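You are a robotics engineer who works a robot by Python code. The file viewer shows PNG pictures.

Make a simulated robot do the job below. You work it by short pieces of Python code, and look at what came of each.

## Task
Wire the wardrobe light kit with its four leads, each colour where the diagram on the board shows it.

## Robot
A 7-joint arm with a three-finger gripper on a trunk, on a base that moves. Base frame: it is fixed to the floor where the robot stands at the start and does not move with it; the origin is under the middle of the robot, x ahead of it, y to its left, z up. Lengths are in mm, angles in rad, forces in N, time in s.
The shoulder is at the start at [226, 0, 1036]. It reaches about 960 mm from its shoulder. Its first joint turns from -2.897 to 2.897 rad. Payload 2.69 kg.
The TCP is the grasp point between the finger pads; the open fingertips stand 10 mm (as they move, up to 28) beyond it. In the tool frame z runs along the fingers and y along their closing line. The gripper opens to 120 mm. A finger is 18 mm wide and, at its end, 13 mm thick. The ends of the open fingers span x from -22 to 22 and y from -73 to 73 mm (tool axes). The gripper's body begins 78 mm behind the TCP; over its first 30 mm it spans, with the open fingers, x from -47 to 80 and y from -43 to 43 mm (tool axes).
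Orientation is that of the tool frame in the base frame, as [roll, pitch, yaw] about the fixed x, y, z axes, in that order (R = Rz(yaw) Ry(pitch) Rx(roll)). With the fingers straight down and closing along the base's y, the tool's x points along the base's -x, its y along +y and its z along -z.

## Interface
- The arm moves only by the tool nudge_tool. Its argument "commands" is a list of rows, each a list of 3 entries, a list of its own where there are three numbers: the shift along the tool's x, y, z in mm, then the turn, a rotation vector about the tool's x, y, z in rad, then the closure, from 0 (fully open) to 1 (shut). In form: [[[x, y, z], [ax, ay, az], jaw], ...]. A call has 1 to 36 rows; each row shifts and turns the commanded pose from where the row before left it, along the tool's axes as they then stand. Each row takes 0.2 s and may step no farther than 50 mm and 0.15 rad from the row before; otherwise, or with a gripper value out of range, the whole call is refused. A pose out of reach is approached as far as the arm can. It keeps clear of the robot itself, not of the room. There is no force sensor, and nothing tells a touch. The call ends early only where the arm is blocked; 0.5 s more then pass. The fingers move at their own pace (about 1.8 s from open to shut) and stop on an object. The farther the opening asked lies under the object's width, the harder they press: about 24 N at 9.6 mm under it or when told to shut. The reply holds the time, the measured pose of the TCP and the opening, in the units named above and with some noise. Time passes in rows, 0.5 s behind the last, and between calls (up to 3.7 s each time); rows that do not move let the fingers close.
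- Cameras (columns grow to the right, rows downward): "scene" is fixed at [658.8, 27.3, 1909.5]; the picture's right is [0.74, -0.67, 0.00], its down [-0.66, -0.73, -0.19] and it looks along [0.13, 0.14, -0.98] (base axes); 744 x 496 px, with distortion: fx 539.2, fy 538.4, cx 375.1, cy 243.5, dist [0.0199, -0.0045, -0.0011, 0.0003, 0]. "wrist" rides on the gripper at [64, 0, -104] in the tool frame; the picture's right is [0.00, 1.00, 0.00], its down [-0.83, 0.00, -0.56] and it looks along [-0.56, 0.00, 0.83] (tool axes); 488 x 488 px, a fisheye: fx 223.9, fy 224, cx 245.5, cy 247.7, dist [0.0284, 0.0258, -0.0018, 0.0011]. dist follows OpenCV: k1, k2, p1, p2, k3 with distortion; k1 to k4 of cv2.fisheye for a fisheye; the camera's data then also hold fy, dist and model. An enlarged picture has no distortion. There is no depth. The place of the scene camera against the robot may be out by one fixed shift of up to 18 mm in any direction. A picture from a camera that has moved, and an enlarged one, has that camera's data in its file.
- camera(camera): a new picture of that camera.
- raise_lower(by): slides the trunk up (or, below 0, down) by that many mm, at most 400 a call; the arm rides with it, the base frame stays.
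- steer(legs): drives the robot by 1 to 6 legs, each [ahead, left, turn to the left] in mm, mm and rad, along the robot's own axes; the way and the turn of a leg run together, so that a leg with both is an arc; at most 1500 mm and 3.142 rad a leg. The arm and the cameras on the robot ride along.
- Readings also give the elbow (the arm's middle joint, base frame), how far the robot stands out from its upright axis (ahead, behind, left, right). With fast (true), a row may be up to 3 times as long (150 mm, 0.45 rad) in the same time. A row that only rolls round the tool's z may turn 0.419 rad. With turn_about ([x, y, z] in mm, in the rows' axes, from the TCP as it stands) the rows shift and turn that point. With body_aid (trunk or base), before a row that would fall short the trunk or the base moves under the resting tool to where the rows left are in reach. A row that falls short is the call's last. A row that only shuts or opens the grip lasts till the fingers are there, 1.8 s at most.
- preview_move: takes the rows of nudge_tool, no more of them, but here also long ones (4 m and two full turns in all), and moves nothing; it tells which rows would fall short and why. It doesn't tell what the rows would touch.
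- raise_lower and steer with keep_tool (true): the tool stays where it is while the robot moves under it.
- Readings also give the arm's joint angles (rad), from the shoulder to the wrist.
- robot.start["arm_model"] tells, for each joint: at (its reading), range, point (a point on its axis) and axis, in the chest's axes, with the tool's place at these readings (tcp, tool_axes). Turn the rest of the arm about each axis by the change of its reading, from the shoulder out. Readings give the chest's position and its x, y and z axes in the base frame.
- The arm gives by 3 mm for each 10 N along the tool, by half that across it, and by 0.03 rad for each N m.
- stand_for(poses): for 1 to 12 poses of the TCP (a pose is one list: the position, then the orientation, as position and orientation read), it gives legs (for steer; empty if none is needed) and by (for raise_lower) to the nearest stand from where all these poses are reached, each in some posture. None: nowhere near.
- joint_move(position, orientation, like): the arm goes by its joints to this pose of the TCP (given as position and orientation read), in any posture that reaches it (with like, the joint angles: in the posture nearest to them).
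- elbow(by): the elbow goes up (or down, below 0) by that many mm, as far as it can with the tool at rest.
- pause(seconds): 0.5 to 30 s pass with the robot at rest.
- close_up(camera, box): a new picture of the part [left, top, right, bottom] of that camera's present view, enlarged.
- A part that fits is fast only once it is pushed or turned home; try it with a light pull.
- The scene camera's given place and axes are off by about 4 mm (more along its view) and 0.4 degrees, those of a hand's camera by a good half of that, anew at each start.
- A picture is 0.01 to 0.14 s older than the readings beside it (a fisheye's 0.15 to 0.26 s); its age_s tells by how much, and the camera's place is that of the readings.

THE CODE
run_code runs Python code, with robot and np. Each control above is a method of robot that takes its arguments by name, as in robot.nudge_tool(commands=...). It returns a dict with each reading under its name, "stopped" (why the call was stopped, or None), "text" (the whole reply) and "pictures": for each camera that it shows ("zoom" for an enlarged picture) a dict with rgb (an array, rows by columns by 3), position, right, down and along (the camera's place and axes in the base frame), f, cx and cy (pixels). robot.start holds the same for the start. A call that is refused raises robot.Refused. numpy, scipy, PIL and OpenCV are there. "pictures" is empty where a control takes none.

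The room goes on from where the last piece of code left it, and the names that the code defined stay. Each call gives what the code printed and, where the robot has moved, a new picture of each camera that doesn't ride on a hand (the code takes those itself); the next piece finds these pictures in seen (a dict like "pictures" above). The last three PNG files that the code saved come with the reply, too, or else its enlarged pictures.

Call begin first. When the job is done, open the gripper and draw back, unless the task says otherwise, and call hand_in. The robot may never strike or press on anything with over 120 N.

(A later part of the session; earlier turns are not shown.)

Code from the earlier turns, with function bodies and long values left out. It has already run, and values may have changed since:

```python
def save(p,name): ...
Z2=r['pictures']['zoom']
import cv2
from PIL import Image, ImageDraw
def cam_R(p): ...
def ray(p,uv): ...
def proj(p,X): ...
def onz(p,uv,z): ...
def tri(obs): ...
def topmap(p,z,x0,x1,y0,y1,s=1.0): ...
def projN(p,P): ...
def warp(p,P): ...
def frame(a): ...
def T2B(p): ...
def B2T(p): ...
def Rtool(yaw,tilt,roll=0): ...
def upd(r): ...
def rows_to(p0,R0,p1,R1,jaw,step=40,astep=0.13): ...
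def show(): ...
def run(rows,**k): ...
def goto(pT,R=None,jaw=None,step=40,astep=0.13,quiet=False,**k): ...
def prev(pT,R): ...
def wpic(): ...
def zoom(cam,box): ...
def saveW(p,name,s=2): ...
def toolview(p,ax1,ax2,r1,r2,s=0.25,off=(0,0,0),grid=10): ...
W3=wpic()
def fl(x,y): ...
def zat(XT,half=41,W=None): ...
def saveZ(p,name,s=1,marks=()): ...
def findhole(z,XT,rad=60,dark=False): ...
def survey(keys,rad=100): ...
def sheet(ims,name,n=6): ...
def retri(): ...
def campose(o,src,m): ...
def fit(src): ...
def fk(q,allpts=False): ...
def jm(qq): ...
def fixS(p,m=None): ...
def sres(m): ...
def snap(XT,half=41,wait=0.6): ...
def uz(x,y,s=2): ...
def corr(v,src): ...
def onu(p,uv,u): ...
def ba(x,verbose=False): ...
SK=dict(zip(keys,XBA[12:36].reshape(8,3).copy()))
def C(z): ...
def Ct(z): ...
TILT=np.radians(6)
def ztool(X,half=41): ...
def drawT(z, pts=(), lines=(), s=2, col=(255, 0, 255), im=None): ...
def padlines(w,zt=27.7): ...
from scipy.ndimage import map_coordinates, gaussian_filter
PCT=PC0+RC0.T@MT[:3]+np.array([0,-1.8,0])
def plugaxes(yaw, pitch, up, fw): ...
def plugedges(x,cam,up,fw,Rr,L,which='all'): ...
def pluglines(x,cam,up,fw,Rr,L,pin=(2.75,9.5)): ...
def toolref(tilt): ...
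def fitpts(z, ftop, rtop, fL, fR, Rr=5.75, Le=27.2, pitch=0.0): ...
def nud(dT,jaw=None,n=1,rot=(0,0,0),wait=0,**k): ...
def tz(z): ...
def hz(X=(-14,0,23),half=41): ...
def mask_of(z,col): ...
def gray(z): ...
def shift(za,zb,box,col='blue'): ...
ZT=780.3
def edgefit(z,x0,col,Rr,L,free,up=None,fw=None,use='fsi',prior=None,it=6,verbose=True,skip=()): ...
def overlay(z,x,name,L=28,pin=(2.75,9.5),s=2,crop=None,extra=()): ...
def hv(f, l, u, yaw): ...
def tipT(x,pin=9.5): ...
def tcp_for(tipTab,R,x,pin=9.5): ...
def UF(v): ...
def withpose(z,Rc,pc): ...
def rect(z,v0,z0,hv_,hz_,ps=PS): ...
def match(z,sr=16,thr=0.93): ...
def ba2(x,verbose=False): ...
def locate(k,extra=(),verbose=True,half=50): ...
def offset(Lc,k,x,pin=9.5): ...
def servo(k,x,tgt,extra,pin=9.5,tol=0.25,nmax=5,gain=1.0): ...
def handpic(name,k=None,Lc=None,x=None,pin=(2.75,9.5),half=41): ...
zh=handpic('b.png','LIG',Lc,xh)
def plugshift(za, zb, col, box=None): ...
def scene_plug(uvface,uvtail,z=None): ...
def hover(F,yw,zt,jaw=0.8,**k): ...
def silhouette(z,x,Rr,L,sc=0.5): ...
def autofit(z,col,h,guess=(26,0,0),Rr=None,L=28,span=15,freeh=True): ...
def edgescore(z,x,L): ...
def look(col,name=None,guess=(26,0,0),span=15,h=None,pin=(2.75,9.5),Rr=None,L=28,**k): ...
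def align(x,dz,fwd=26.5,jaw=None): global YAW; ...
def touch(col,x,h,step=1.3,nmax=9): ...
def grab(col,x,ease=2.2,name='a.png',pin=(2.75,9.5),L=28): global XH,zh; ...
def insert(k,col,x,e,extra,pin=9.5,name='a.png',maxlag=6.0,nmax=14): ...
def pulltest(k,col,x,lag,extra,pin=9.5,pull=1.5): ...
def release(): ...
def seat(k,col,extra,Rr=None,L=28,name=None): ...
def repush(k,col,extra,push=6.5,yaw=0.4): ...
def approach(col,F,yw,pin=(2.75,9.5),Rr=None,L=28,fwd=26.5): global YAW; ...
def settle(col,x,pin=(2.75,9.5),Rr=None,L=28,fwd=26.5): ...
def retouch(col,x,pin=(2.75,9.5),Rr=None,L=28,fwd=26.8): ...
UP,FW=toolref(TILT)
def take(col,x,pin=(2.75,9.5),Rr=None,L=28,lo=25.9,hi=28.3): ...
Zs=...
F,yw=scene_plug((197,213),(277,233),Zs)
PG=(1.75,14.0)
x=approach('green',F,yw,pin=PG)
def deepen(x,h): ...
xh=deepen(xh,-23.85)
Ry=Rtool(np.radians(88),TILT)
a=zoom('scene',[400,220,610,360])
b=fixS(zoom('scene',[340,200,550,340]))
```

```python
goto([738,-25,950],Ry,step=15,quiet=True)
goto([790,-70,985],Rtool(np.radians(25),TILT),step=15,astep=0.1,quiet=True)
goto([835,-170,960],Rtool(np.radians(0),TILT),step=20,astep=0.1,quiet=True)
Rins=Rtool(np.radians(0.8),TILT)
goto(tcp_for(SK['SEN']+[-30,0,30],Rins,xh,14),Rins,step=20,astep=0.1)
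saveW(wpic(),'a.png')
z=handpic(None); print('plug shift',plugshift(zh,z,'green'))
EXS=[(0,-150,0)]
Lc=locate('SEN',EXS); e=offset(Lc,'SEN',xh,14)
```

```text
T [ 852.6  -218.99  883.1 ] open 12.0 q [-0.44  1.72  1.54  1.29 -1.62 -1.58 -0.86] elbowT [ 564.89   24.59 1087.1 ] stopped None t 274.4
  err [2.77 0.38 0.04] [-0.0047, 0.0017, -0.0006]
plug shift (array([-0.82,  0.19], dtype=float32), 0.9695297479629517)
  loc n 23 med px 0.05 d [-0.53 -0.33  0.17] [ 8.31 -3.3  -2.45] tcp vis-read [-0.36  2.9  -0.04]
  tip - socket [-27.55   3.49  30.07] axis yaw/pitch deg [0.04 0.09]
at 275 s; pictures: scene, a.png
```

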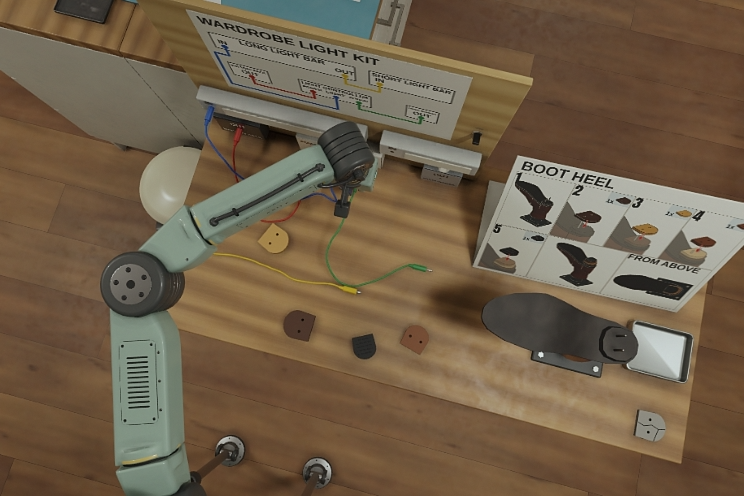

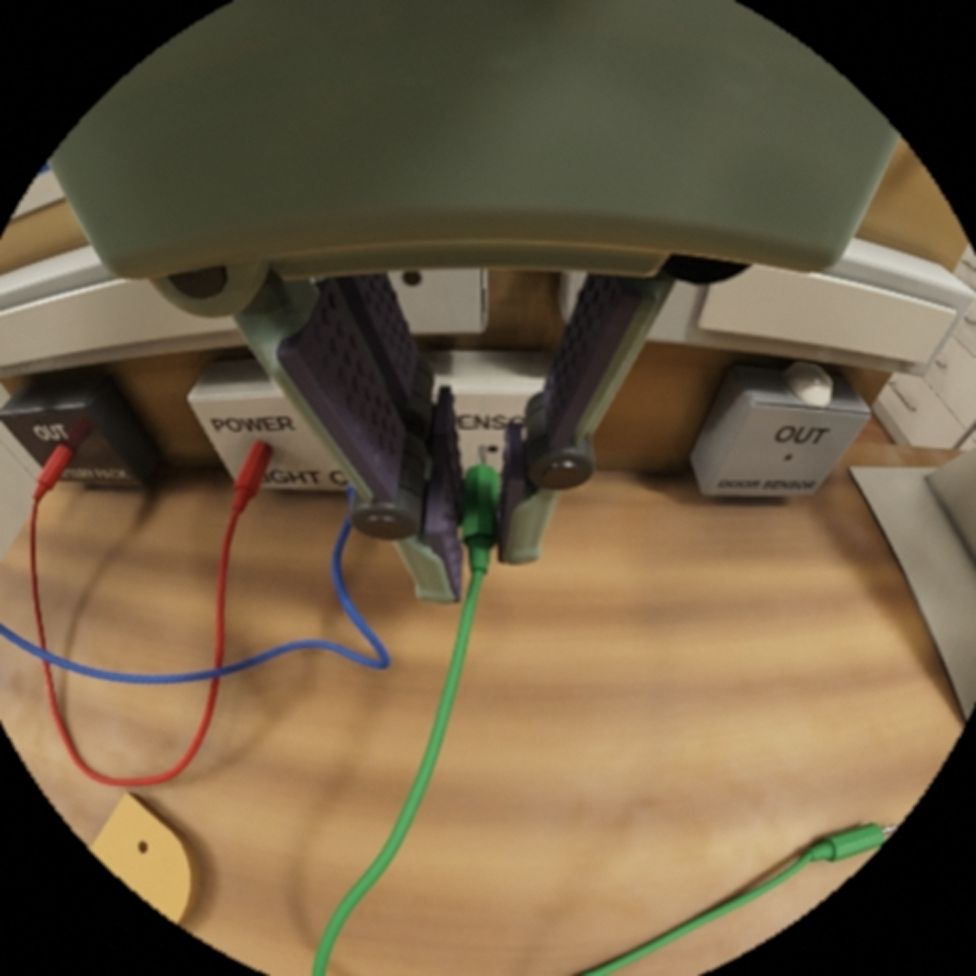

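```python
EXS=[(0,-150,0),(0,130,0)]
Lc,e=servo('SEN',xh,[-11,0,0],EXS,pin=14,nmax=1)
Lc,e=servo('SEN',xh,[-3.5,0,0.1],EXS,pin=14,nmax=4,tol=0.35,gain=0.7)
z=handpic('b.png','SEN',Lc,xh,pin=PG); print('plug shift',plugshift(zh,z,'green'))
```

```text
loc n 45 med px 0.04 d [-0.64 -0.47  0.29] [ 8.28 -4.13 -2.35] tcp vis-read [-0.48  2.85  0.08]
  tip - socket [-27.67   3.48  30.19] axis yaw/pitch deg [0.08 0.09]
  loc n 49 med px 0.05 d [-1.11 -0.75  1.35] [ 0.34 -1.69 -0.5 ] tcp vis-read [-0.54  1.65  0.91]
  tip - socket [-12.38  -0.06  -0.92] axis yaw/pitch deg [ 0.06 -0.24]
  loc n 49 med px 0.05 d [-1.1  -0.75  1.36] [ 0.33 -1.68 -0.5 ] tcp vis-read [-0.54  1.65  0.92]
  tip - socket [-12.38  -0.06  -0.92] axis yaw/pitch deg [ 0.06 -0.24]
  loc n 50 med px 0.05 d [-1.33 -0.85  1.58] [ 1.21 -0.75 -0.91] tcp vis-read [0.34 1.48 0.1 ]
  tip - socket [-6.11 -0.19  0.84] axis yaw/pitch deg [ 0.05 -0.28]
  loc n 50 med px 0.05 d [-0.95 -1.13 -1.12] [ 3.23 -3.2  -1.22] tcp vis-read [0.29 1.56 0.6 ]
  tip - socket [-4.21 -0.4   0.64] axis yaw/pitch deg [ 0.09 -0.27]
  loc n 50 med px 0.05 d [-1.   -1.55  0.38] [ 1.58 -1.92  0.24] tcp vis-read [0.06 2.06 0.21]
  tip - socket [-3.24 -0.11 -0.55] axis yaw/pitch deg [ 0.07 -0.28]
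  loc n 50 med px 0.05 d [-0.98 -1.54  0.38] [ 1.4  -1.91  0.34] tcp vis-read [0.06 2.06 0.19]
  tip - socket [-3.19 -0.03 -0.47] axis yaw/pitch deg [ 0.07 -0.28]
plug shift (array([-1.17, -0.03], dtype=float32), 0.9710261225700378)
at 280 s; pictures: scene, b.png
```

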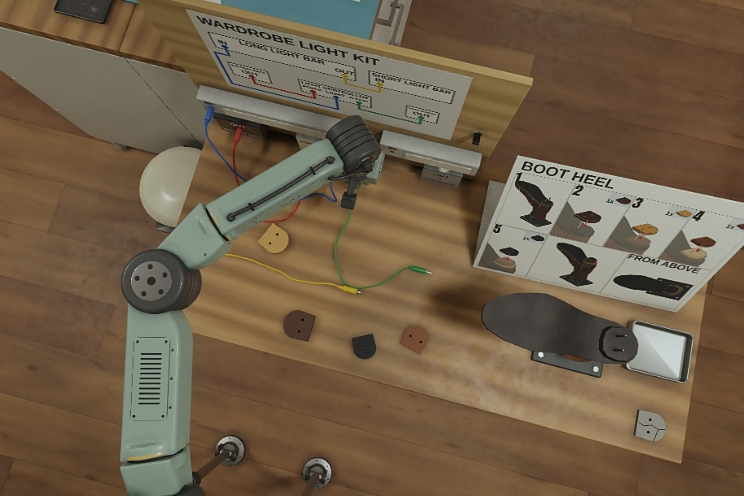

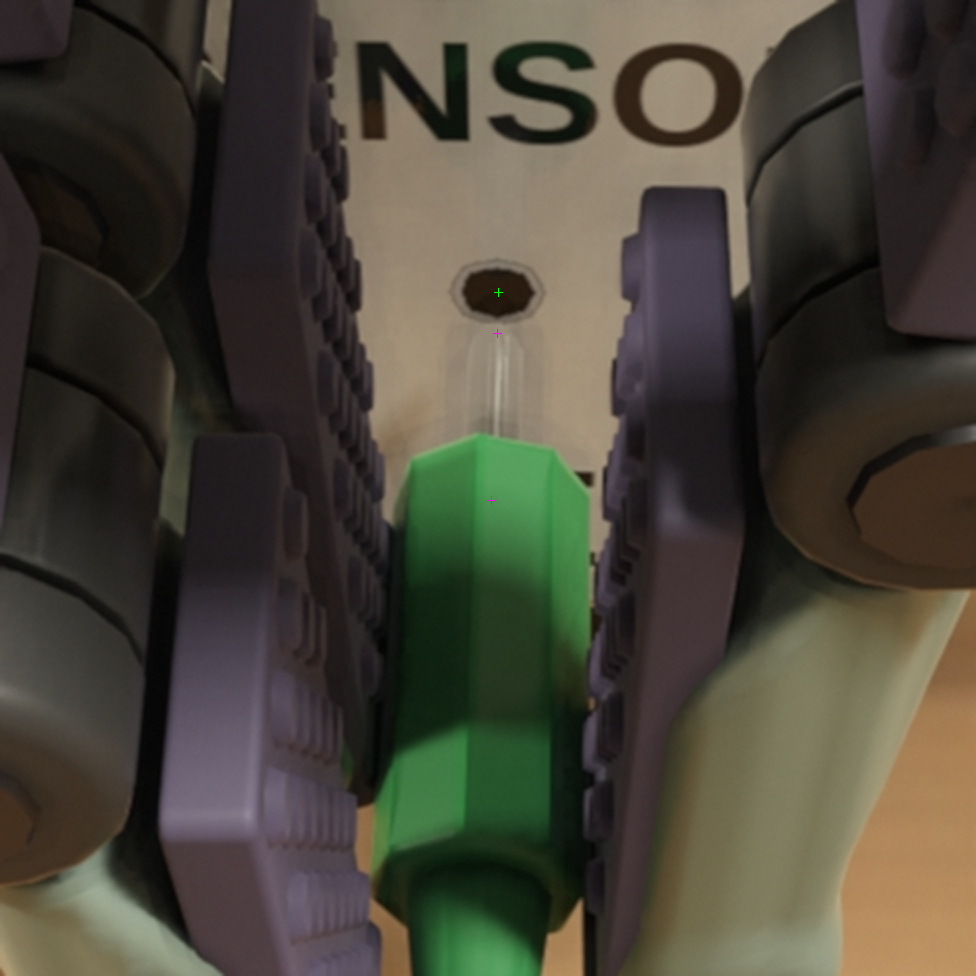

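```python
Lc,e=servo('SEN',xh,[-1.3,0,0.1],EXS,pin=14,nmax=2,tol=0.45,gain=0.8)
if np.abs(e[1:]).max()<0.7: e,lag=insert('SEN','green',xh,e,EXS,pin=14)
```

```text
loc n 50 med px 0.05 d [-0.98 -1.54  0.38] [ 1.4  -1.91  0.33] tcp vis-read [0.06 2.06 0.19]
  tip - socket [-3.19 -0.03 -0.47] axis yaw/pitch deg [ 0.07 -0.28]
  loc n 49 med px 0.05 d [-0.03 -0.79 -0.06] [ 1.71 -2.74  0.78] tcp vis-read [0.37 1.62 0.18]
  tip - socket [-2.4  -0.28  0.54] axis yaw/pitch deg [ 0.07 -0.26]
  loc n 49 med px 0.06 d [-0.59 -0.57  0.06] [ 0.92 -0.47  0.73] tcp vis-read [0.22 1.96 1.06]
  tip - socket [-1.4  -0.01 -0.61] axis yaw/pitch deg [ 0.06 -0.29]
  tip - socket [0.52 0.52 0.51] axis yaw/pitch deg [ 0.06 -0.26]
   step 0 lag 0.4 plug px [-0.02  0.02] 0.999 n 47 None
  tip - socket [2.4  0.02 0.16] axis yaw/pitch deg [ 0.08 -0.34]
   step 1 lag 0.8 plug px [-0.2  -0.33] 0.997 n 47 None
  tip - socket [4.51 0.03 0.13] axis yaw/pitch deg [ 0.08 -0.42]
   step 2 lag 1.0 plug px [-0.13 -0.31] 0.996 n 47 None
  tip - socket [6.64 0.08 0.15] axis yaw/pitch deg [ 0.04 -0.47]
   step 3 lag 1.2 plug px [-0.11 -0.29] 0.995 n 46 None
  tip - socket [8.04 0.06 0.16] axis yaw/pitch deg [ 0.11 -0.6 ]
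   step 4 lag 2.1 plug px [-0.1  -0.22] 0.993 n 45 None
  tip - socket [9.28 0.06 0.14] axis yaw/pitch deg [ 0.11 -0.85]
   step 5 lag 3.1 plug px [-0.12 -0.18] 0.994 n 47 None
  tip - socket [11.57  0.09  0.18] axis yaw/pitch deg [ 0.08 -0.95]
   step 6 lag 3.1 plug px [-0.22 -0.42] 0.993 n 46 None
  tip - socket [13.88  0.07  0.12] axis yaw/pitch deg [ 0.07 -0.98]
   step 7 lag 3.1 plug px [-0.29  0.18] 0.991 n 45 None
  tip - socket [13.91  0.07  0.14] axis yaw/pitch deg [ 0.08 -0.93]
   step 8 lag 4.6 plug px [-0.24  0.11] 0.991 n 45 None
  tip - socket [13.94  0.04  0.1 ] axis yaw/pitch deg [ 0.01 -1.12]
   step 9 lag 6.1 plug px [-0.25 -0.05] 0.991 n 46 None
lag limit
at 293 s; pictures: scene, a.png
```

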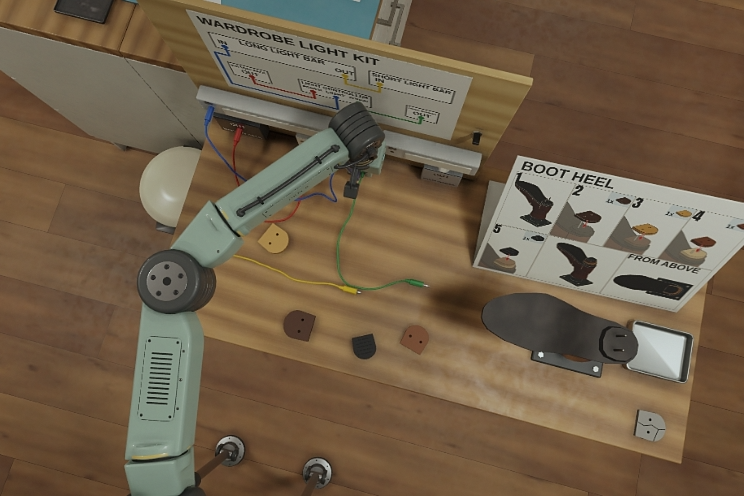

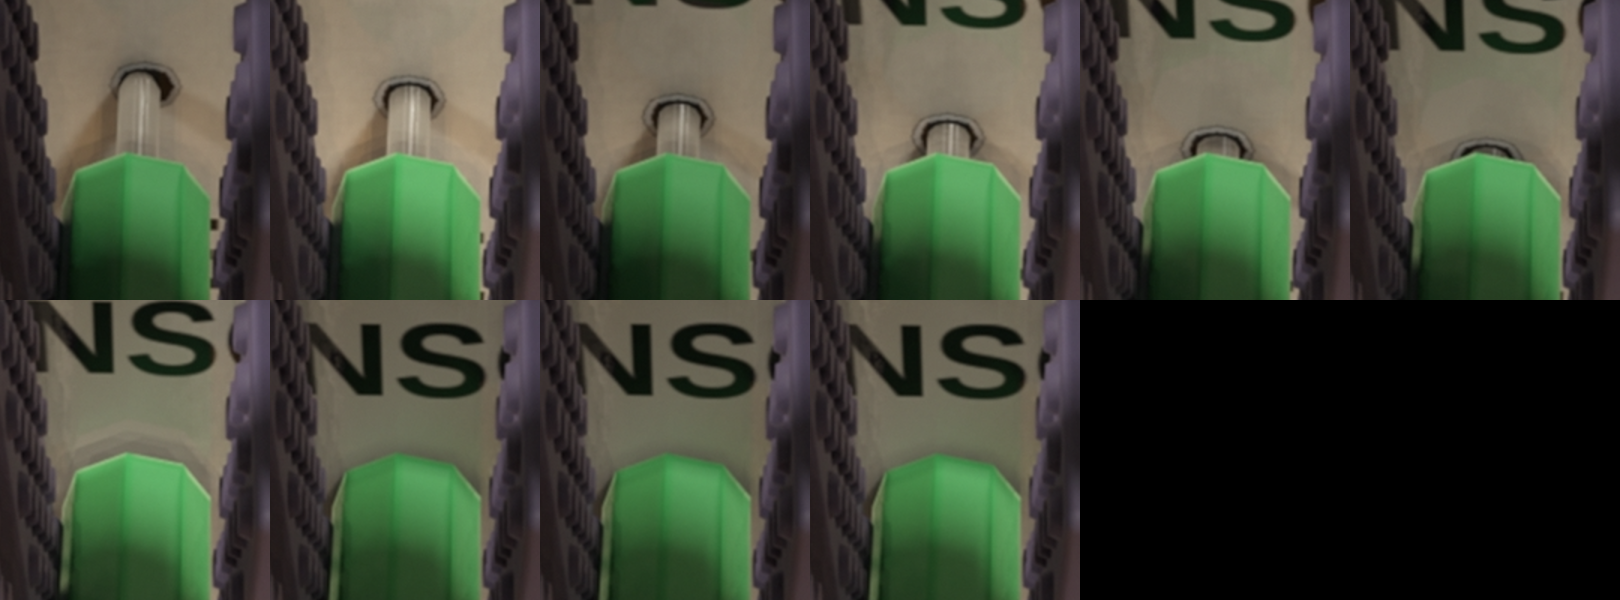

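```python
m=pulltest('SEN','green',xh,lag,EXS,pin=14,pull=2.0)
if m>-0.5:
    release(); seat('SEN','green',EXS,name='c.png')
    goto([820,-225,940],Rtool(0,TILT),quiet=True)
    Zs=fixS(zoom('scene',[330,245,454,328])); save(Zs,'b.png')
```

```text
tip - socket [13.95  0.05  0.09] axis yaw/pitch deg [ 0.   -1.14]
  tip - socket [13.96  0.18  0.42] axis yaw/pitch deg [-0.02  0.18]
  pull: hand moved 0.01 plug px [-0.43 -0.34]
T [ 870.66 -222.83  873.4 ] open 23.9 q [-0.38  1.7   1.56  1.19 -1.62 -1.56 -0.81] elbowT [ 568.35    9.64 1082.3 ] stopped None t 302.8
  loc n 48 med px 0.08 d [-1.17 -0.15 -0.35] [ 1.65 -1.1   0.19] tcp vis-read [0.48 2.98 1.23]
  seat SEN [0.2 0.1 0. ] roll 2.2432108820952585
at 304 s; pictures: scene, c.png, b.png
```

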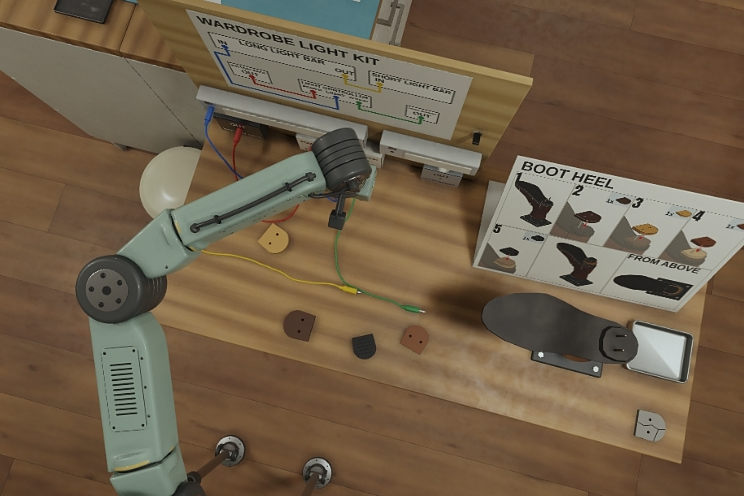

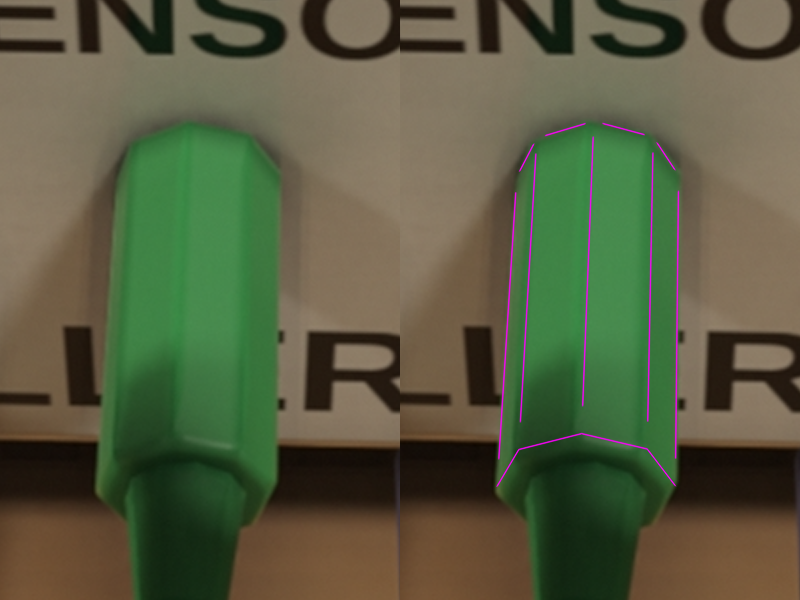

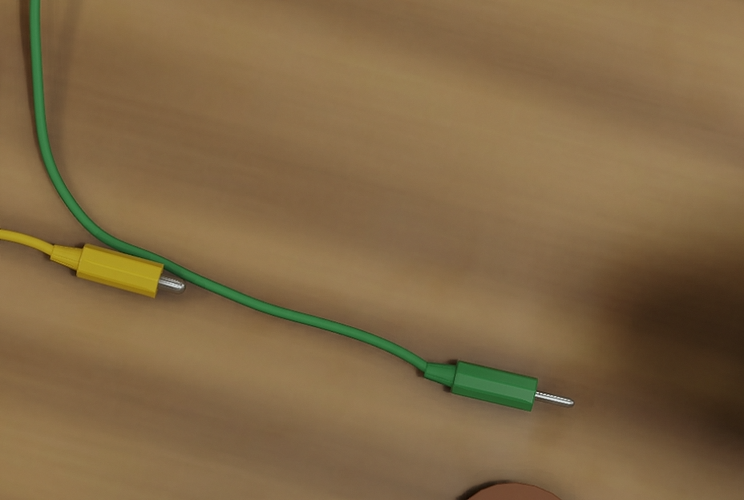

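```python
def blob(col,Z):
    m_=mask_of(Z,col)>0; m_=cv2.morphologyEx(m_.astype(np.uint8),cv2.MORPH_OPEN,cv2.getStructuringElement(cv2.MORPH_ELLIPSE,(25,25)))
    n,lab,st,ce=cv2.connectedComponentsWithStats(m_); out=[]
    for i in range(1,n):
        ys,xs=np.nonzero(lab==i); P=np.array([B2T(onz(Z,(a,b),ZT+6))[:2] for a,b in zip(xs[::7],ys[::7])]); c=P.mean(0); w,v=np.linalg.eigh(np.cov(P.T))
        out.append((c,np.degrees(np.arctan2(v[1,1],v[0,1])),st[i,4]))
    return out
for i in range(3):
    Zs=fixS(zoom('scene',[340,265,464,348])); print(blob('green',Zs)); upd(robot.pause(seconds=3))
Zs=fixS(zoom('scene',[340,265,464,348])); print(blob('green',Zs)); save(Zs,'b.png')
```

```text
[(array([ 649.98, -385.23]), np.float64(91.65402209419133), np.int32(2890))]
[(array([ 649.99, -385.27]), np.float64(91.42790164812408), np.int32(2889))]
[(array([ 649.98, -385.23]), np.float64(91.64460814646377), np.int32(2890))]
[(array([ 649.98, -385.19]), np.float64(91.67910147278675), np.int32(2888))]
at 313 s; pictures: scene, b.png
```

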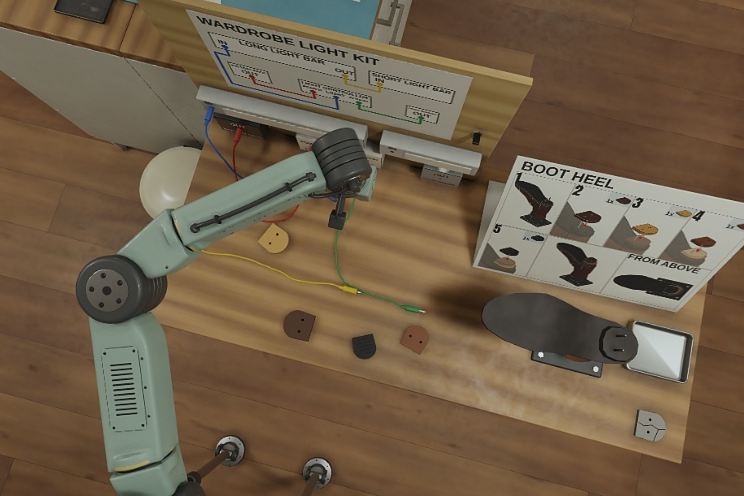

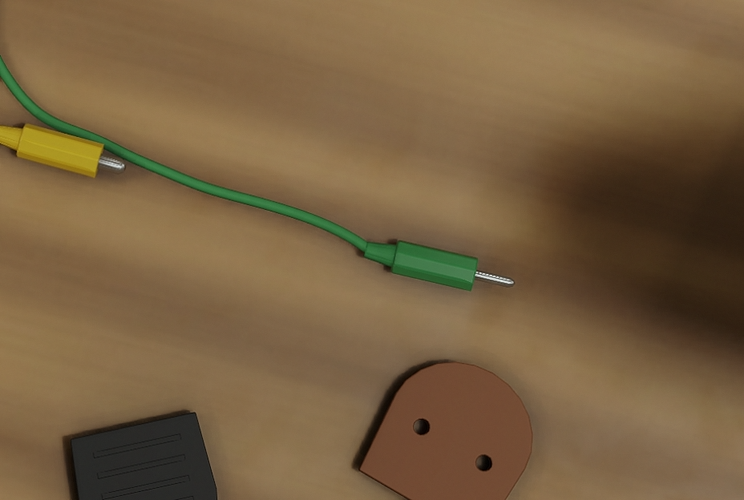

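```python
F,yw=scene_plug((474,274),(394,257),Zs); print(F,np.degrees(yw))
goto([700,-310,940],Rtool(np.radians(-50),TILT),quiet=True)
x=approach('green',F,yw,pin=PG)
xh=take('green',x,pin=PG,hi=27.9,lo=25.6)
if xh is not None: xh=deepen(xh,-23.9); XH=xh; print(xh[:3],np.dot(xh[:3],FW))
```

```text
[ 650.51 -400.42  786.3 ] -87.57080858875399
T [ 648.64 -374.22  837.7 ] open 23.9 q [-0.37  1.6   1.49  1.84 -1.62 -1.53  0.06] elbowT [ 574.38    3.88 1045.5 ] stopped None t 317.3
  err [-0.77  0.23  2.7 ] [0.0016, -0.0053, 0.0002]
  plug fwd 25.68 left 0.31 h -51.30 (expected -51.30) yaw -0.99 roll 18.3 score 3.8
  plug fwd 26.45 left -0.70 h -29.30 (expected -29.30) yaw -0.18 roll -25.9 score 3.7
  plug fwd 26.19 left -0.68 h -27.30 (expected -27.30) yaw -0.17 roll 19.5 score 3.7
   down 0 [0.12 4.46] 0.998 812.5 -198.7
   down 1 [-0.23  7.81] 0.999 809.6 -198.7
   down 2 [-0.06  0.37] 0.999 809.5 -198.7
   down 3 [-0.52  0.72] 0.998 809.4 -198.7
  plug fwd 25.65 left -0.77 h -23.60 (expected -23.60) yaw -0.13 roll 19.9 score 3.6
  on closing [7.45 9.06] 0.9381376504898071 open 12.3
  after lift [7.31 9.13] 0.9389973282814026 open 12.3
fit face [-24.35  -0.    26.29] h -23.6 fwd 26.97 yaw/pitch/roll [-0.97  0.   22.49] R 5.872 mad 0.58
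[-24.57   0.    26.61] 27.216192061170727
at 325 s; pictures: scene, b.png, a.png
```

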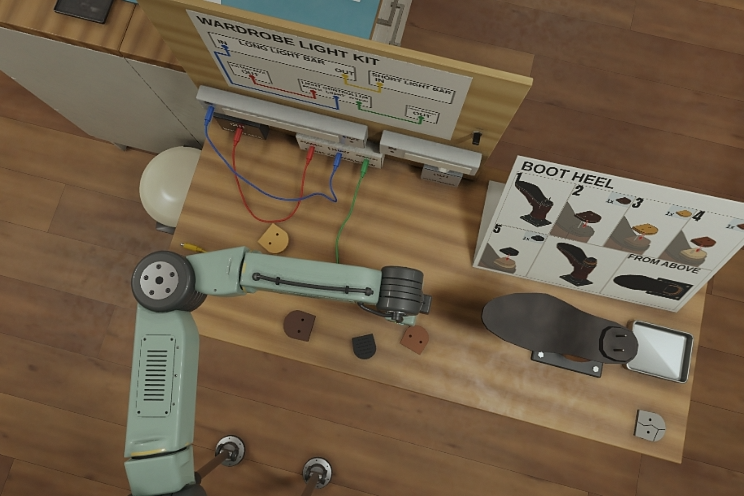

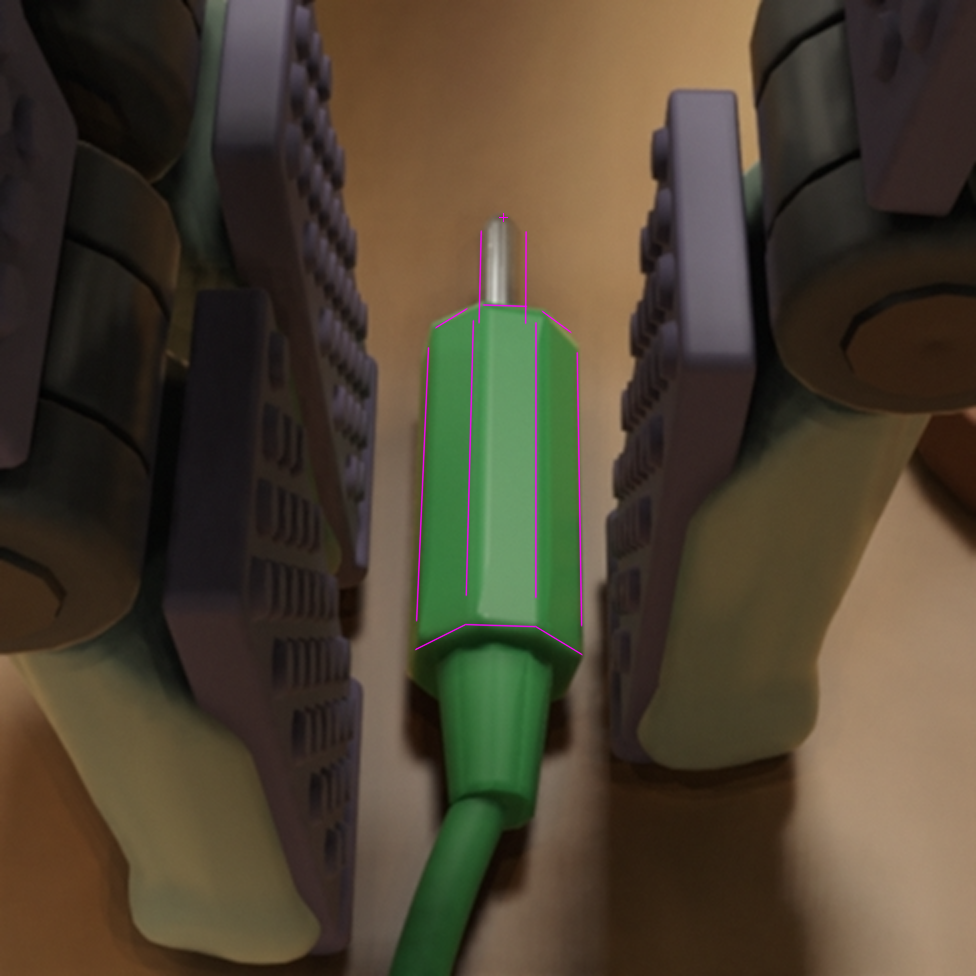

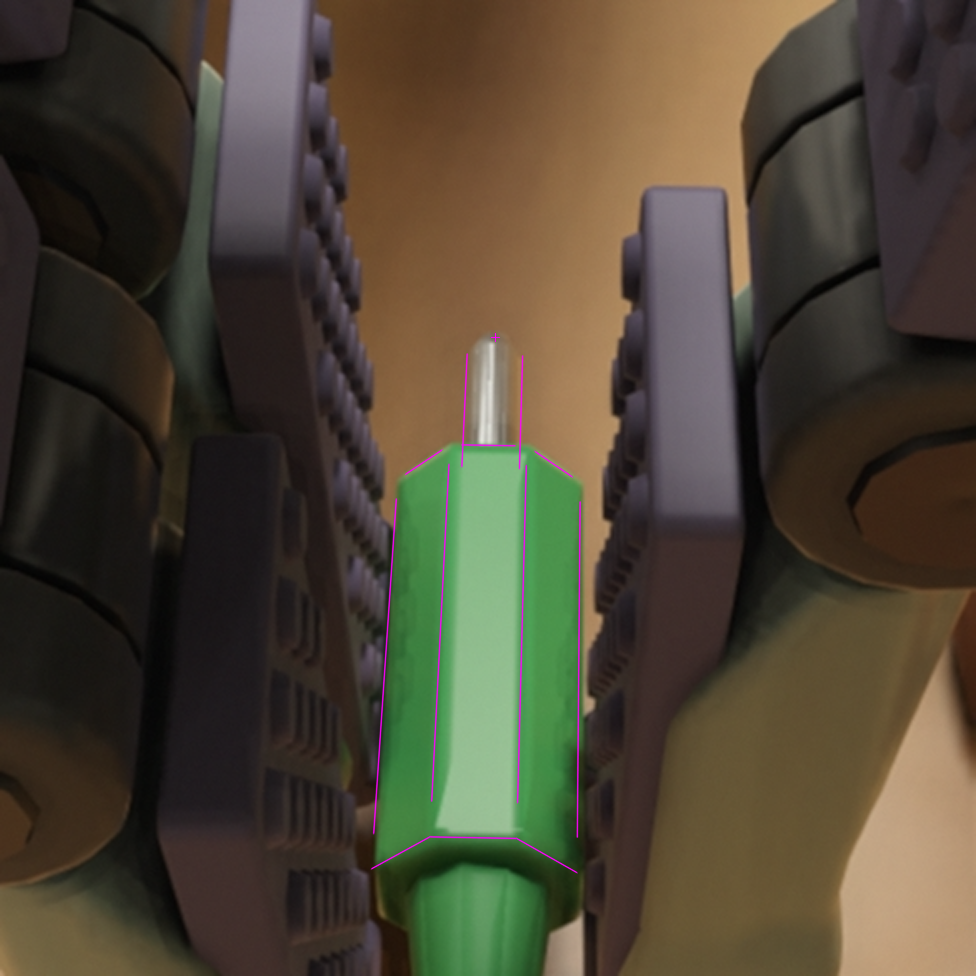

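```python
X,er=tri([(C(W3),fl(908,200)),(fixS(Z2),(672,192))]); print('switch tip',B2T(X),er)
goto([690,-365,890],Rtool(np.radians(-80),TILT),step=20,quiet=True)
goto([780,-370,920],Rtool(np.radians(-10),TILT),step=20,astep=0.1,quiet=True)
Rins=Rtool(np.radians(0.8),TILT)
goto(tcp_for(SK['DOOR']+[-30,0,20],Rins,xh,14),Rins,step=20,astep=0.1)
z=handpic(None); print('plug shift',plugshift(zh,z,'green'))
EXD=[(0,160,0),(0,130,80)]
Lc,e=servo('DOOR',xh,[-11,0,0],EXD,pin=14,nmax=1)
Lc,e=servo('DOOR',xh,[-4,0,0],EXD,pin=14,nmax=2,tol=0.5,gain=0.8)
z=handpic('b.png','DOOR',Lc,xh,pin=PG); print('plug shift',plugshift(zh,z,'green'))
im=saveZ(z,None,3)[100:800,520:940].astype(float); im=np.clip((im-np.percentile(im[50:450,100:320],2,axis=(0,1)))*4+40,0,255).astype(np.uint8); Image.fromarray(im).save('a.png')
```

```text
switch tip [ 929.2  -412.64 1024.18] [0.1787405553387084, 0.1787405553386685]
T [ 850.68 -375.88  876.  ] open 12.3 q [-0.05  1.7   1.56  1.01 -1.58 -1.58 -0.96] elbowT [ 585.28 -106.87 1077.9 ] stopped None t 331.7
  err [0.86 0.73 2.85] [-0.0017, -0.0023, -0.0006]
plug shift (array([-0.88, -0.63], dtype=float32), 0.9219857454299927)
  loc n 82 med px 0.09 d [ 0.36  0.59 -0.87] [ 2.24 -2.18  0.31] tcp vis-read [ 1.    1.72 -0.59]
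  tip - socket [-28.02   2.69  22.49] axis yaw/pitch deg [0.08 0.31]
  loc n 50 med px 0.1 d [ 0.14 -0.01  0.89] [ 2.22 -2.44  0.41] tcp vis-read [ 0.47  2.23 -0.01]
  tip - socket [-10.06  -1.29  -0.93] axis yaw/pitch deg [0.05 0.32]
  loc n 50 med px 0.11 d [ 0.14 -0.01  0.89] [ 2.22 -2.45  0.41] tcp vis-read [ 0.48  2.23 -0.01]
  tip - socket [-10.06  -1.29  -0.93] axis yaw/pitch deg [0.05 0.32]
  loc n 49 med px 0.11 d [-0.11 -1.26  0.51] [ 1.59 -0.79  0.07] tcp vis-read [0.22 1.16 0.29]
  tip - socket [-5.76  0.01  0.75] axis yaw/pitch deg [0.02 0.3 ]
  loc n 49 med px 0.1 d [0.   0.2  0.78] [ 1.9  -1.46 -0.68] tcp vis-read [0.77 2.01 0.36]
  tip - socket [-4.42 -0.48  0.54] axis yaw/pitch deg [0.06 0.31]
plug shift (array([-1.08, -0.43], dtype=float32), 0.9185980558395386)
at 335 s; pictures: scene, b.png, a.png
```

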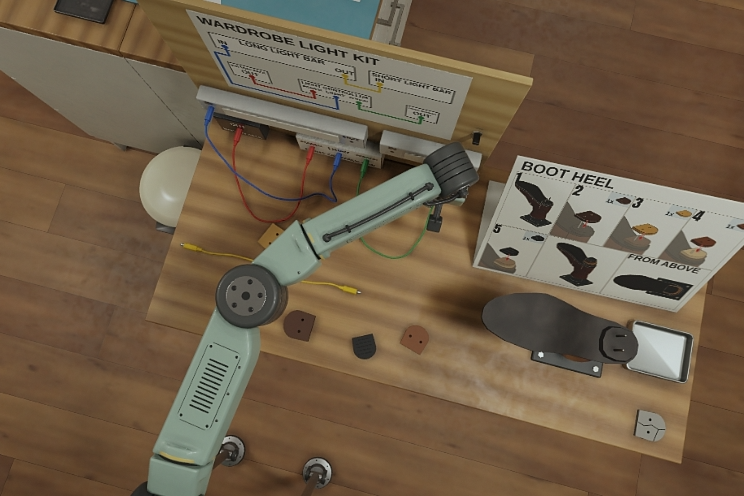

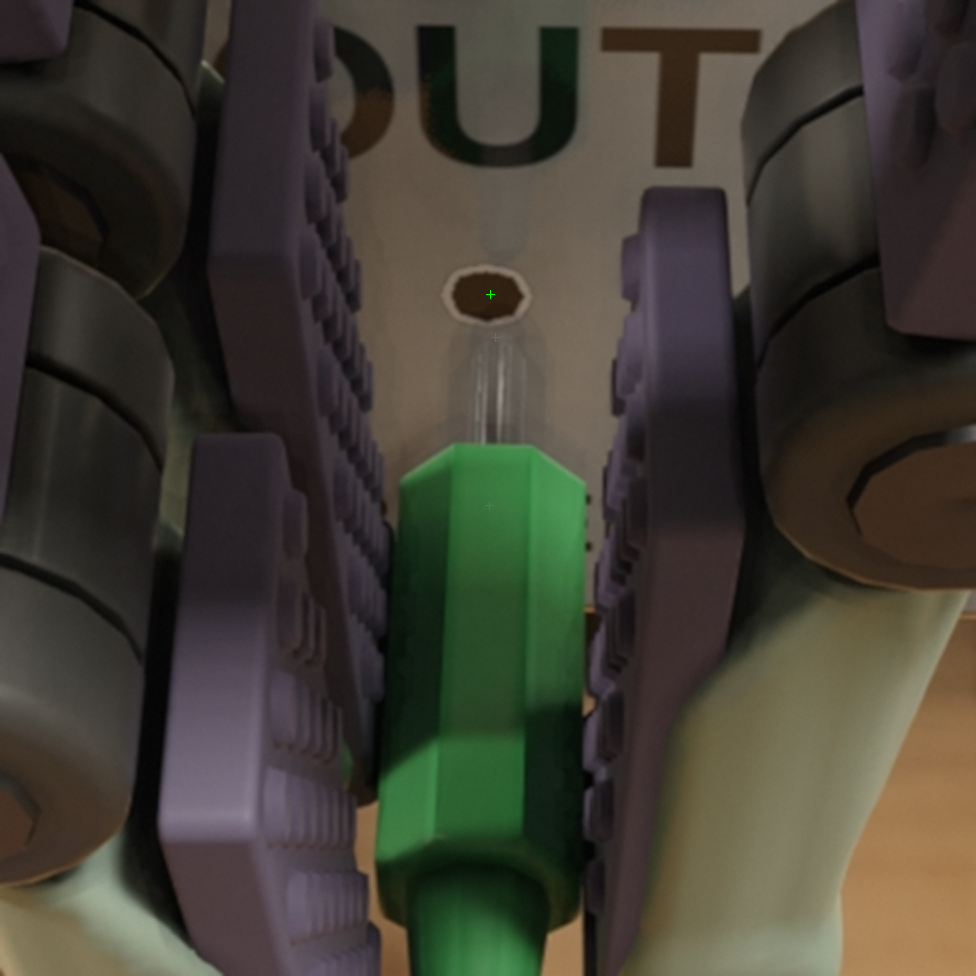

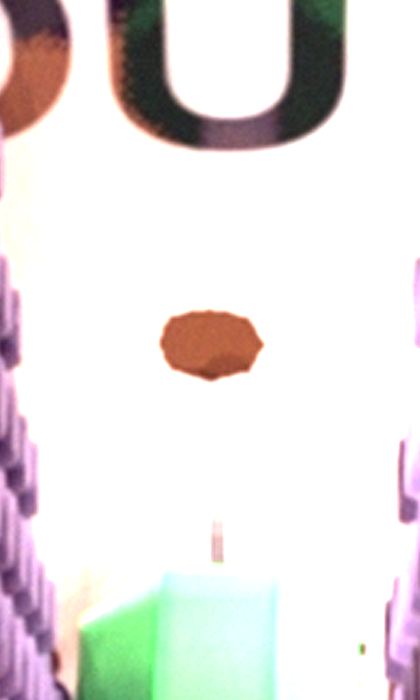

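```python
Lc=locate('DOOR',EXD); e=offset(Lc,'DOOR',xh,14)
zz=[Ct(hz((-32,0,27),41)) for i in range(4)]
avg=np.mean([np.asarray(a['rgb']).astype(float) for a in zz],0); z=dict(zz[0]); 
sub=avg[200:300,200:290]; med=np.median(sub,axis=(0,1)); z['rgb']=np.clip((gaussian_filter(avg,(0.8,0.8,0))-med)*6+128,0,255)
def mirror(Lc,k,X):
    P=B2T(Lc['p']+Lc['R']@X); P[0]=2*SK[k][0]-P[0]; return Lc['R'].T@(T2B(P)-Lc['p'])
im0=saveZ(z,None,5); im=im0.copy()
for hh,cl in ((-23.9,(255,0,255)),(-22.7,(0,255,255))):
    xx=deepen(xh,hh); im=drawT(z,[tipT(xx,14),mirror(Lc,'DOOR',tipT(xx,14))],s=5,im=im,col=cl)
Image.fromarray(np.hstack([im0[750:1550,950:1500],im[750:1550,950:1500]])).save('a.png')
```

```text
loc n 49 med px 0.1 d [0.   0.2  0.77] [ 1.92 -1.49 -0.68] tcp vis-read [0.78 2.01 0.36]
  tip - socket [-4.41 -0.48  0.54] axis yaw/pitch deg [0.06 0.31]
at 335 s; pictures: a.png
```

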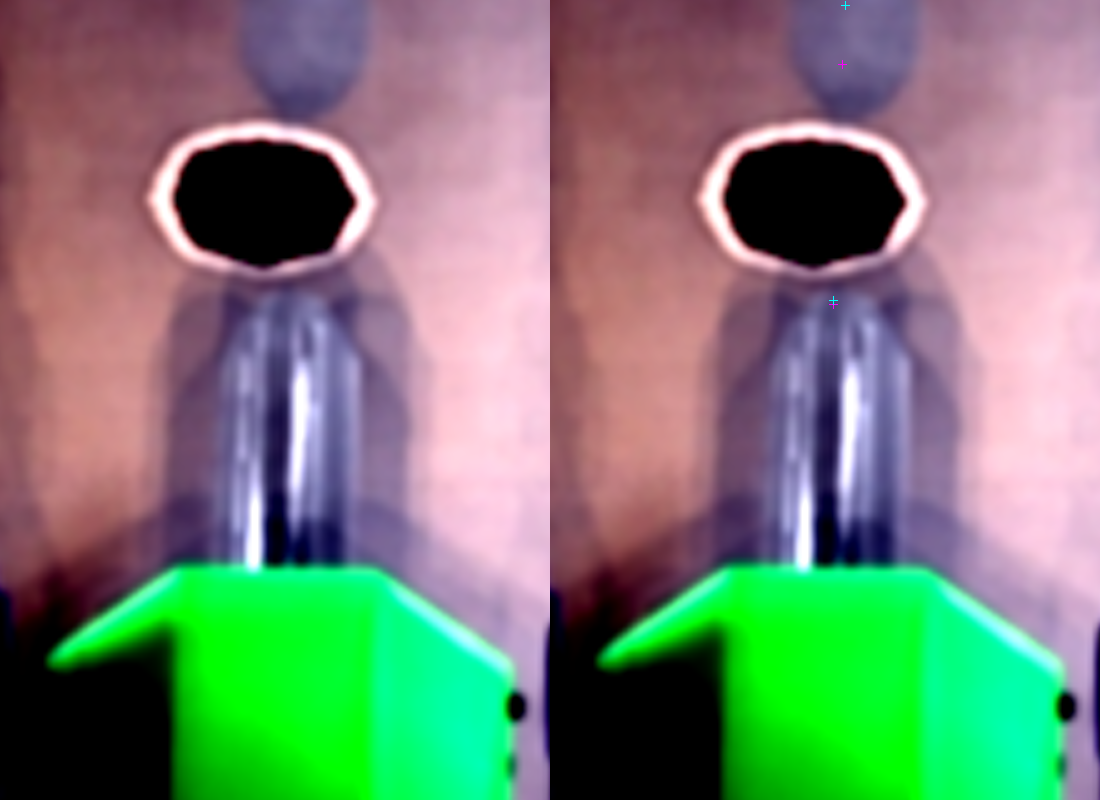

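```python
xh=deepen(xh,-24.5); xh[1]-=0.22; XH=xh
Lc,e=servo('DOOR',xh,[-1.6,0,0.0],EXD,pin=14,nmax=3,tol=0.45,gain=0.7)
if np.abs(e[1:]).max()<0.7: e,lag=insert('DOOR','green',xh,e,EXD,pin=14)
```

```text
loc n 49 med px 0.1 d [0.   0.2  0.77] [ 1.91 -1.49 -0.68] tcp vis-read [0.78 2.01 0.36]
  tip - socket [-3.9  -0.67 -0.06] axis yaw/pitch deg [0.06 0.31]
  loc n 48 med px 0.12 d [-0.07 -2.22  0.52] [ 0.05 -3.   -0.87] tcp vis-read [0.64 2.15 0.08]
  tip - socket [-2.14 -0.35 -0.16] axis yaw/pitch deg [0.05 0.29]
  tip - socket [-0.21  0.16 -0.21] axis yaw/pitch deg [0.02 0.31]
   step 0 lag 0.4 plug px [-0.04  0.06] 0.999 n 46 None
  tip - socket [2.44 0.18 0.16] axis yaw/pitch deg [0.01 0.3 ]
   step 1 lag 0.0 plug px [-0.02  0.27] 0.998 n 44 None
  tip - socket [3.86 0.18 0.15] axis yaw/pitch deg [0.13 0.14]
   step 2 lag 0.9 plug px [0.03 0.3 ] 0.997 n 44 None
  tip - socket [5.78 0.19 0.13] axis yaw/pitch deg [-0.09  0.13]
   step 3 lag 1.3 plug px [0.   0.33] 0.996 n 43 None
  tip - socket [7.72 0.18 0.18] axis yaw/pitch deg [0.03 0.05]
   step 4 lag 1.6 plug px [0.06 0.33] 0.995 n 43 None
  tip - socket [8.77 0.16 0.2 ] axis yaw/pitch deg [ 0.07 -0.18]
   step 5 lag 2.9 plug px [0.11 0.44] 0.992 n 40 None
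  tip - socket [9.95 0.14 0.11] axis yaw/pitch deg [ 0.03 -0.29]
   step 6 lag 4.0 plug px [0.3  0.54] 0.99 n 39 None
  tip - socket [12.84  0.1   0.08] axis yaw/pitch deg [ 0.03 -0.27]
   step 7 lag 3.4 plug px [0.29 0.26] 0.986 n 40 None
  tip - socket [13.98  0.13  0.06] axis yaw/pitch deg [-0.09 -0.41]
   step 8 lag 4.6 plug px [0.15 0.67] 0.99 n 39 None
  tip - socket [13.96  0.09 -0.1 ] axis yaw/pitch deg [-0.03 -0.75]
   step 9 lag 6.1 plug px [0.15 0.69] 0.989 n 41 None
lag limit
at 345 s; pictures: scene, a.png
```

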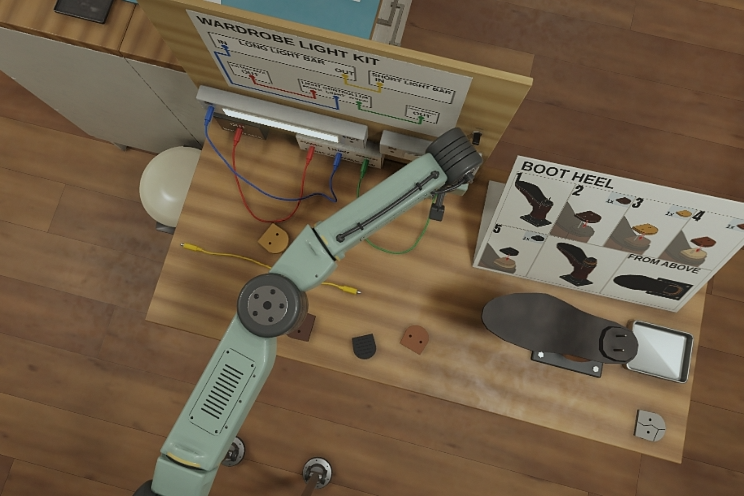

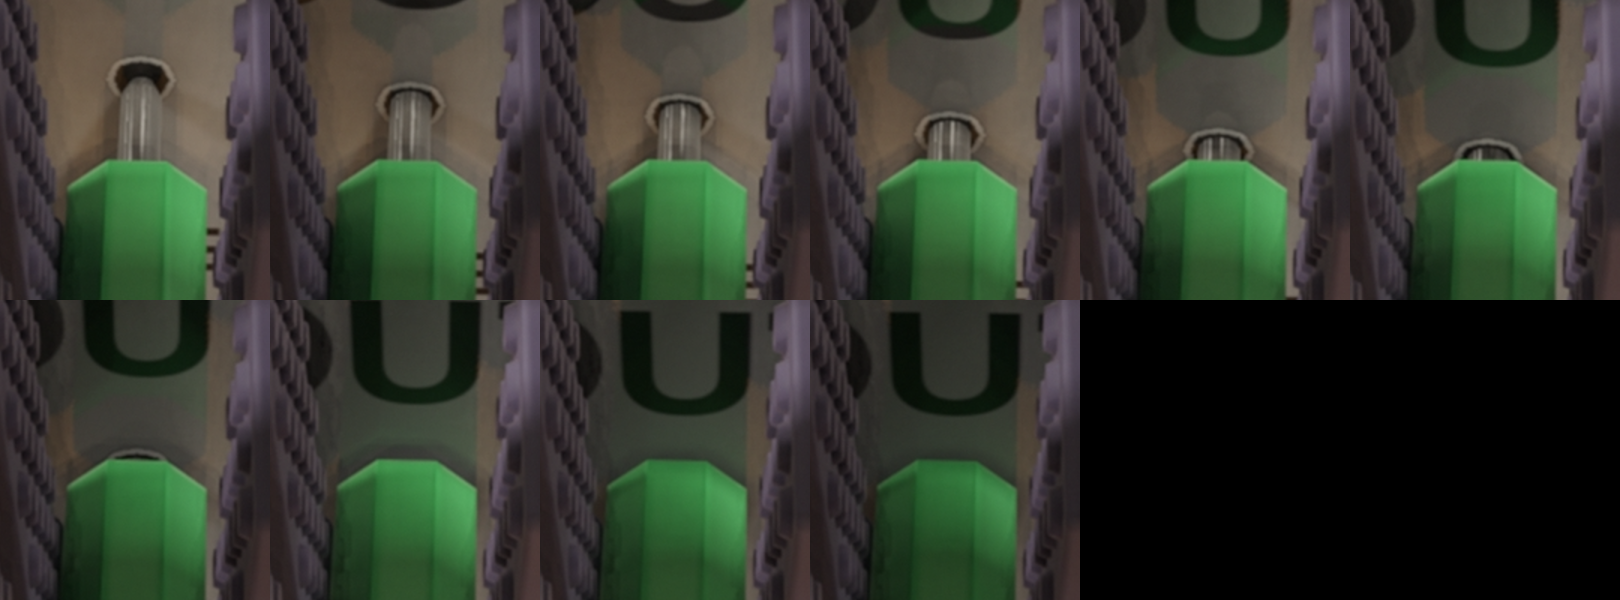

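```python
m=pulltest('DOOR','green',xh,lag,EXD,pin=14,pull=2.0)
if m>-0.5:
    release(); seat('DOOR','green',EXD,name='c.png')
    goto([800,-340,950],Rtool(0,TILT),quiet=True)
    goto([760,-100,1000],Rtool(np.radians(20),TILT),quiet=True)
    Zn=zoom('scene',[340,105,490,205]); Image.fromarray(np.hstack([np.asarray(Z2['rgb']),np.asarray(Zn['rgb'])]).astype(np.uint8)).save('a.png')
    Zs=fixS(zoom('scene',[310,245,434,328])); save(Zs,'b.png')
```

```text
tip - socket [13.96  0.09 -0.1 ] axis yaw/pitch deg [-0.03 -0.75]
  tip - socket [13.98  0.2   0.05] axis yaw/pitch deg [-0.08  0.62]
  pull: hand moved 0.02 plug px [-0.07  0.28]
T [ 869.58 -377.16  874.  ] open 23.9 q [ 0.    1.73  1.63  0.88 -1.65 -1.55 -0.88] elbowT [ 582.19 -128.89 1085.1 ] stopped None t 349.5
  loc n 42 med px 0.07 d [ 0.2   0.06 -0.43] [ 1.58 -4.29  0.79] tcp vis-read [0.41 1.39 0.15]
  seat DOOR [0.21 0.29 0.  ] roll 13.103939920921665
at 352 s; pictures: scene, c.png, a.png, b.png
```

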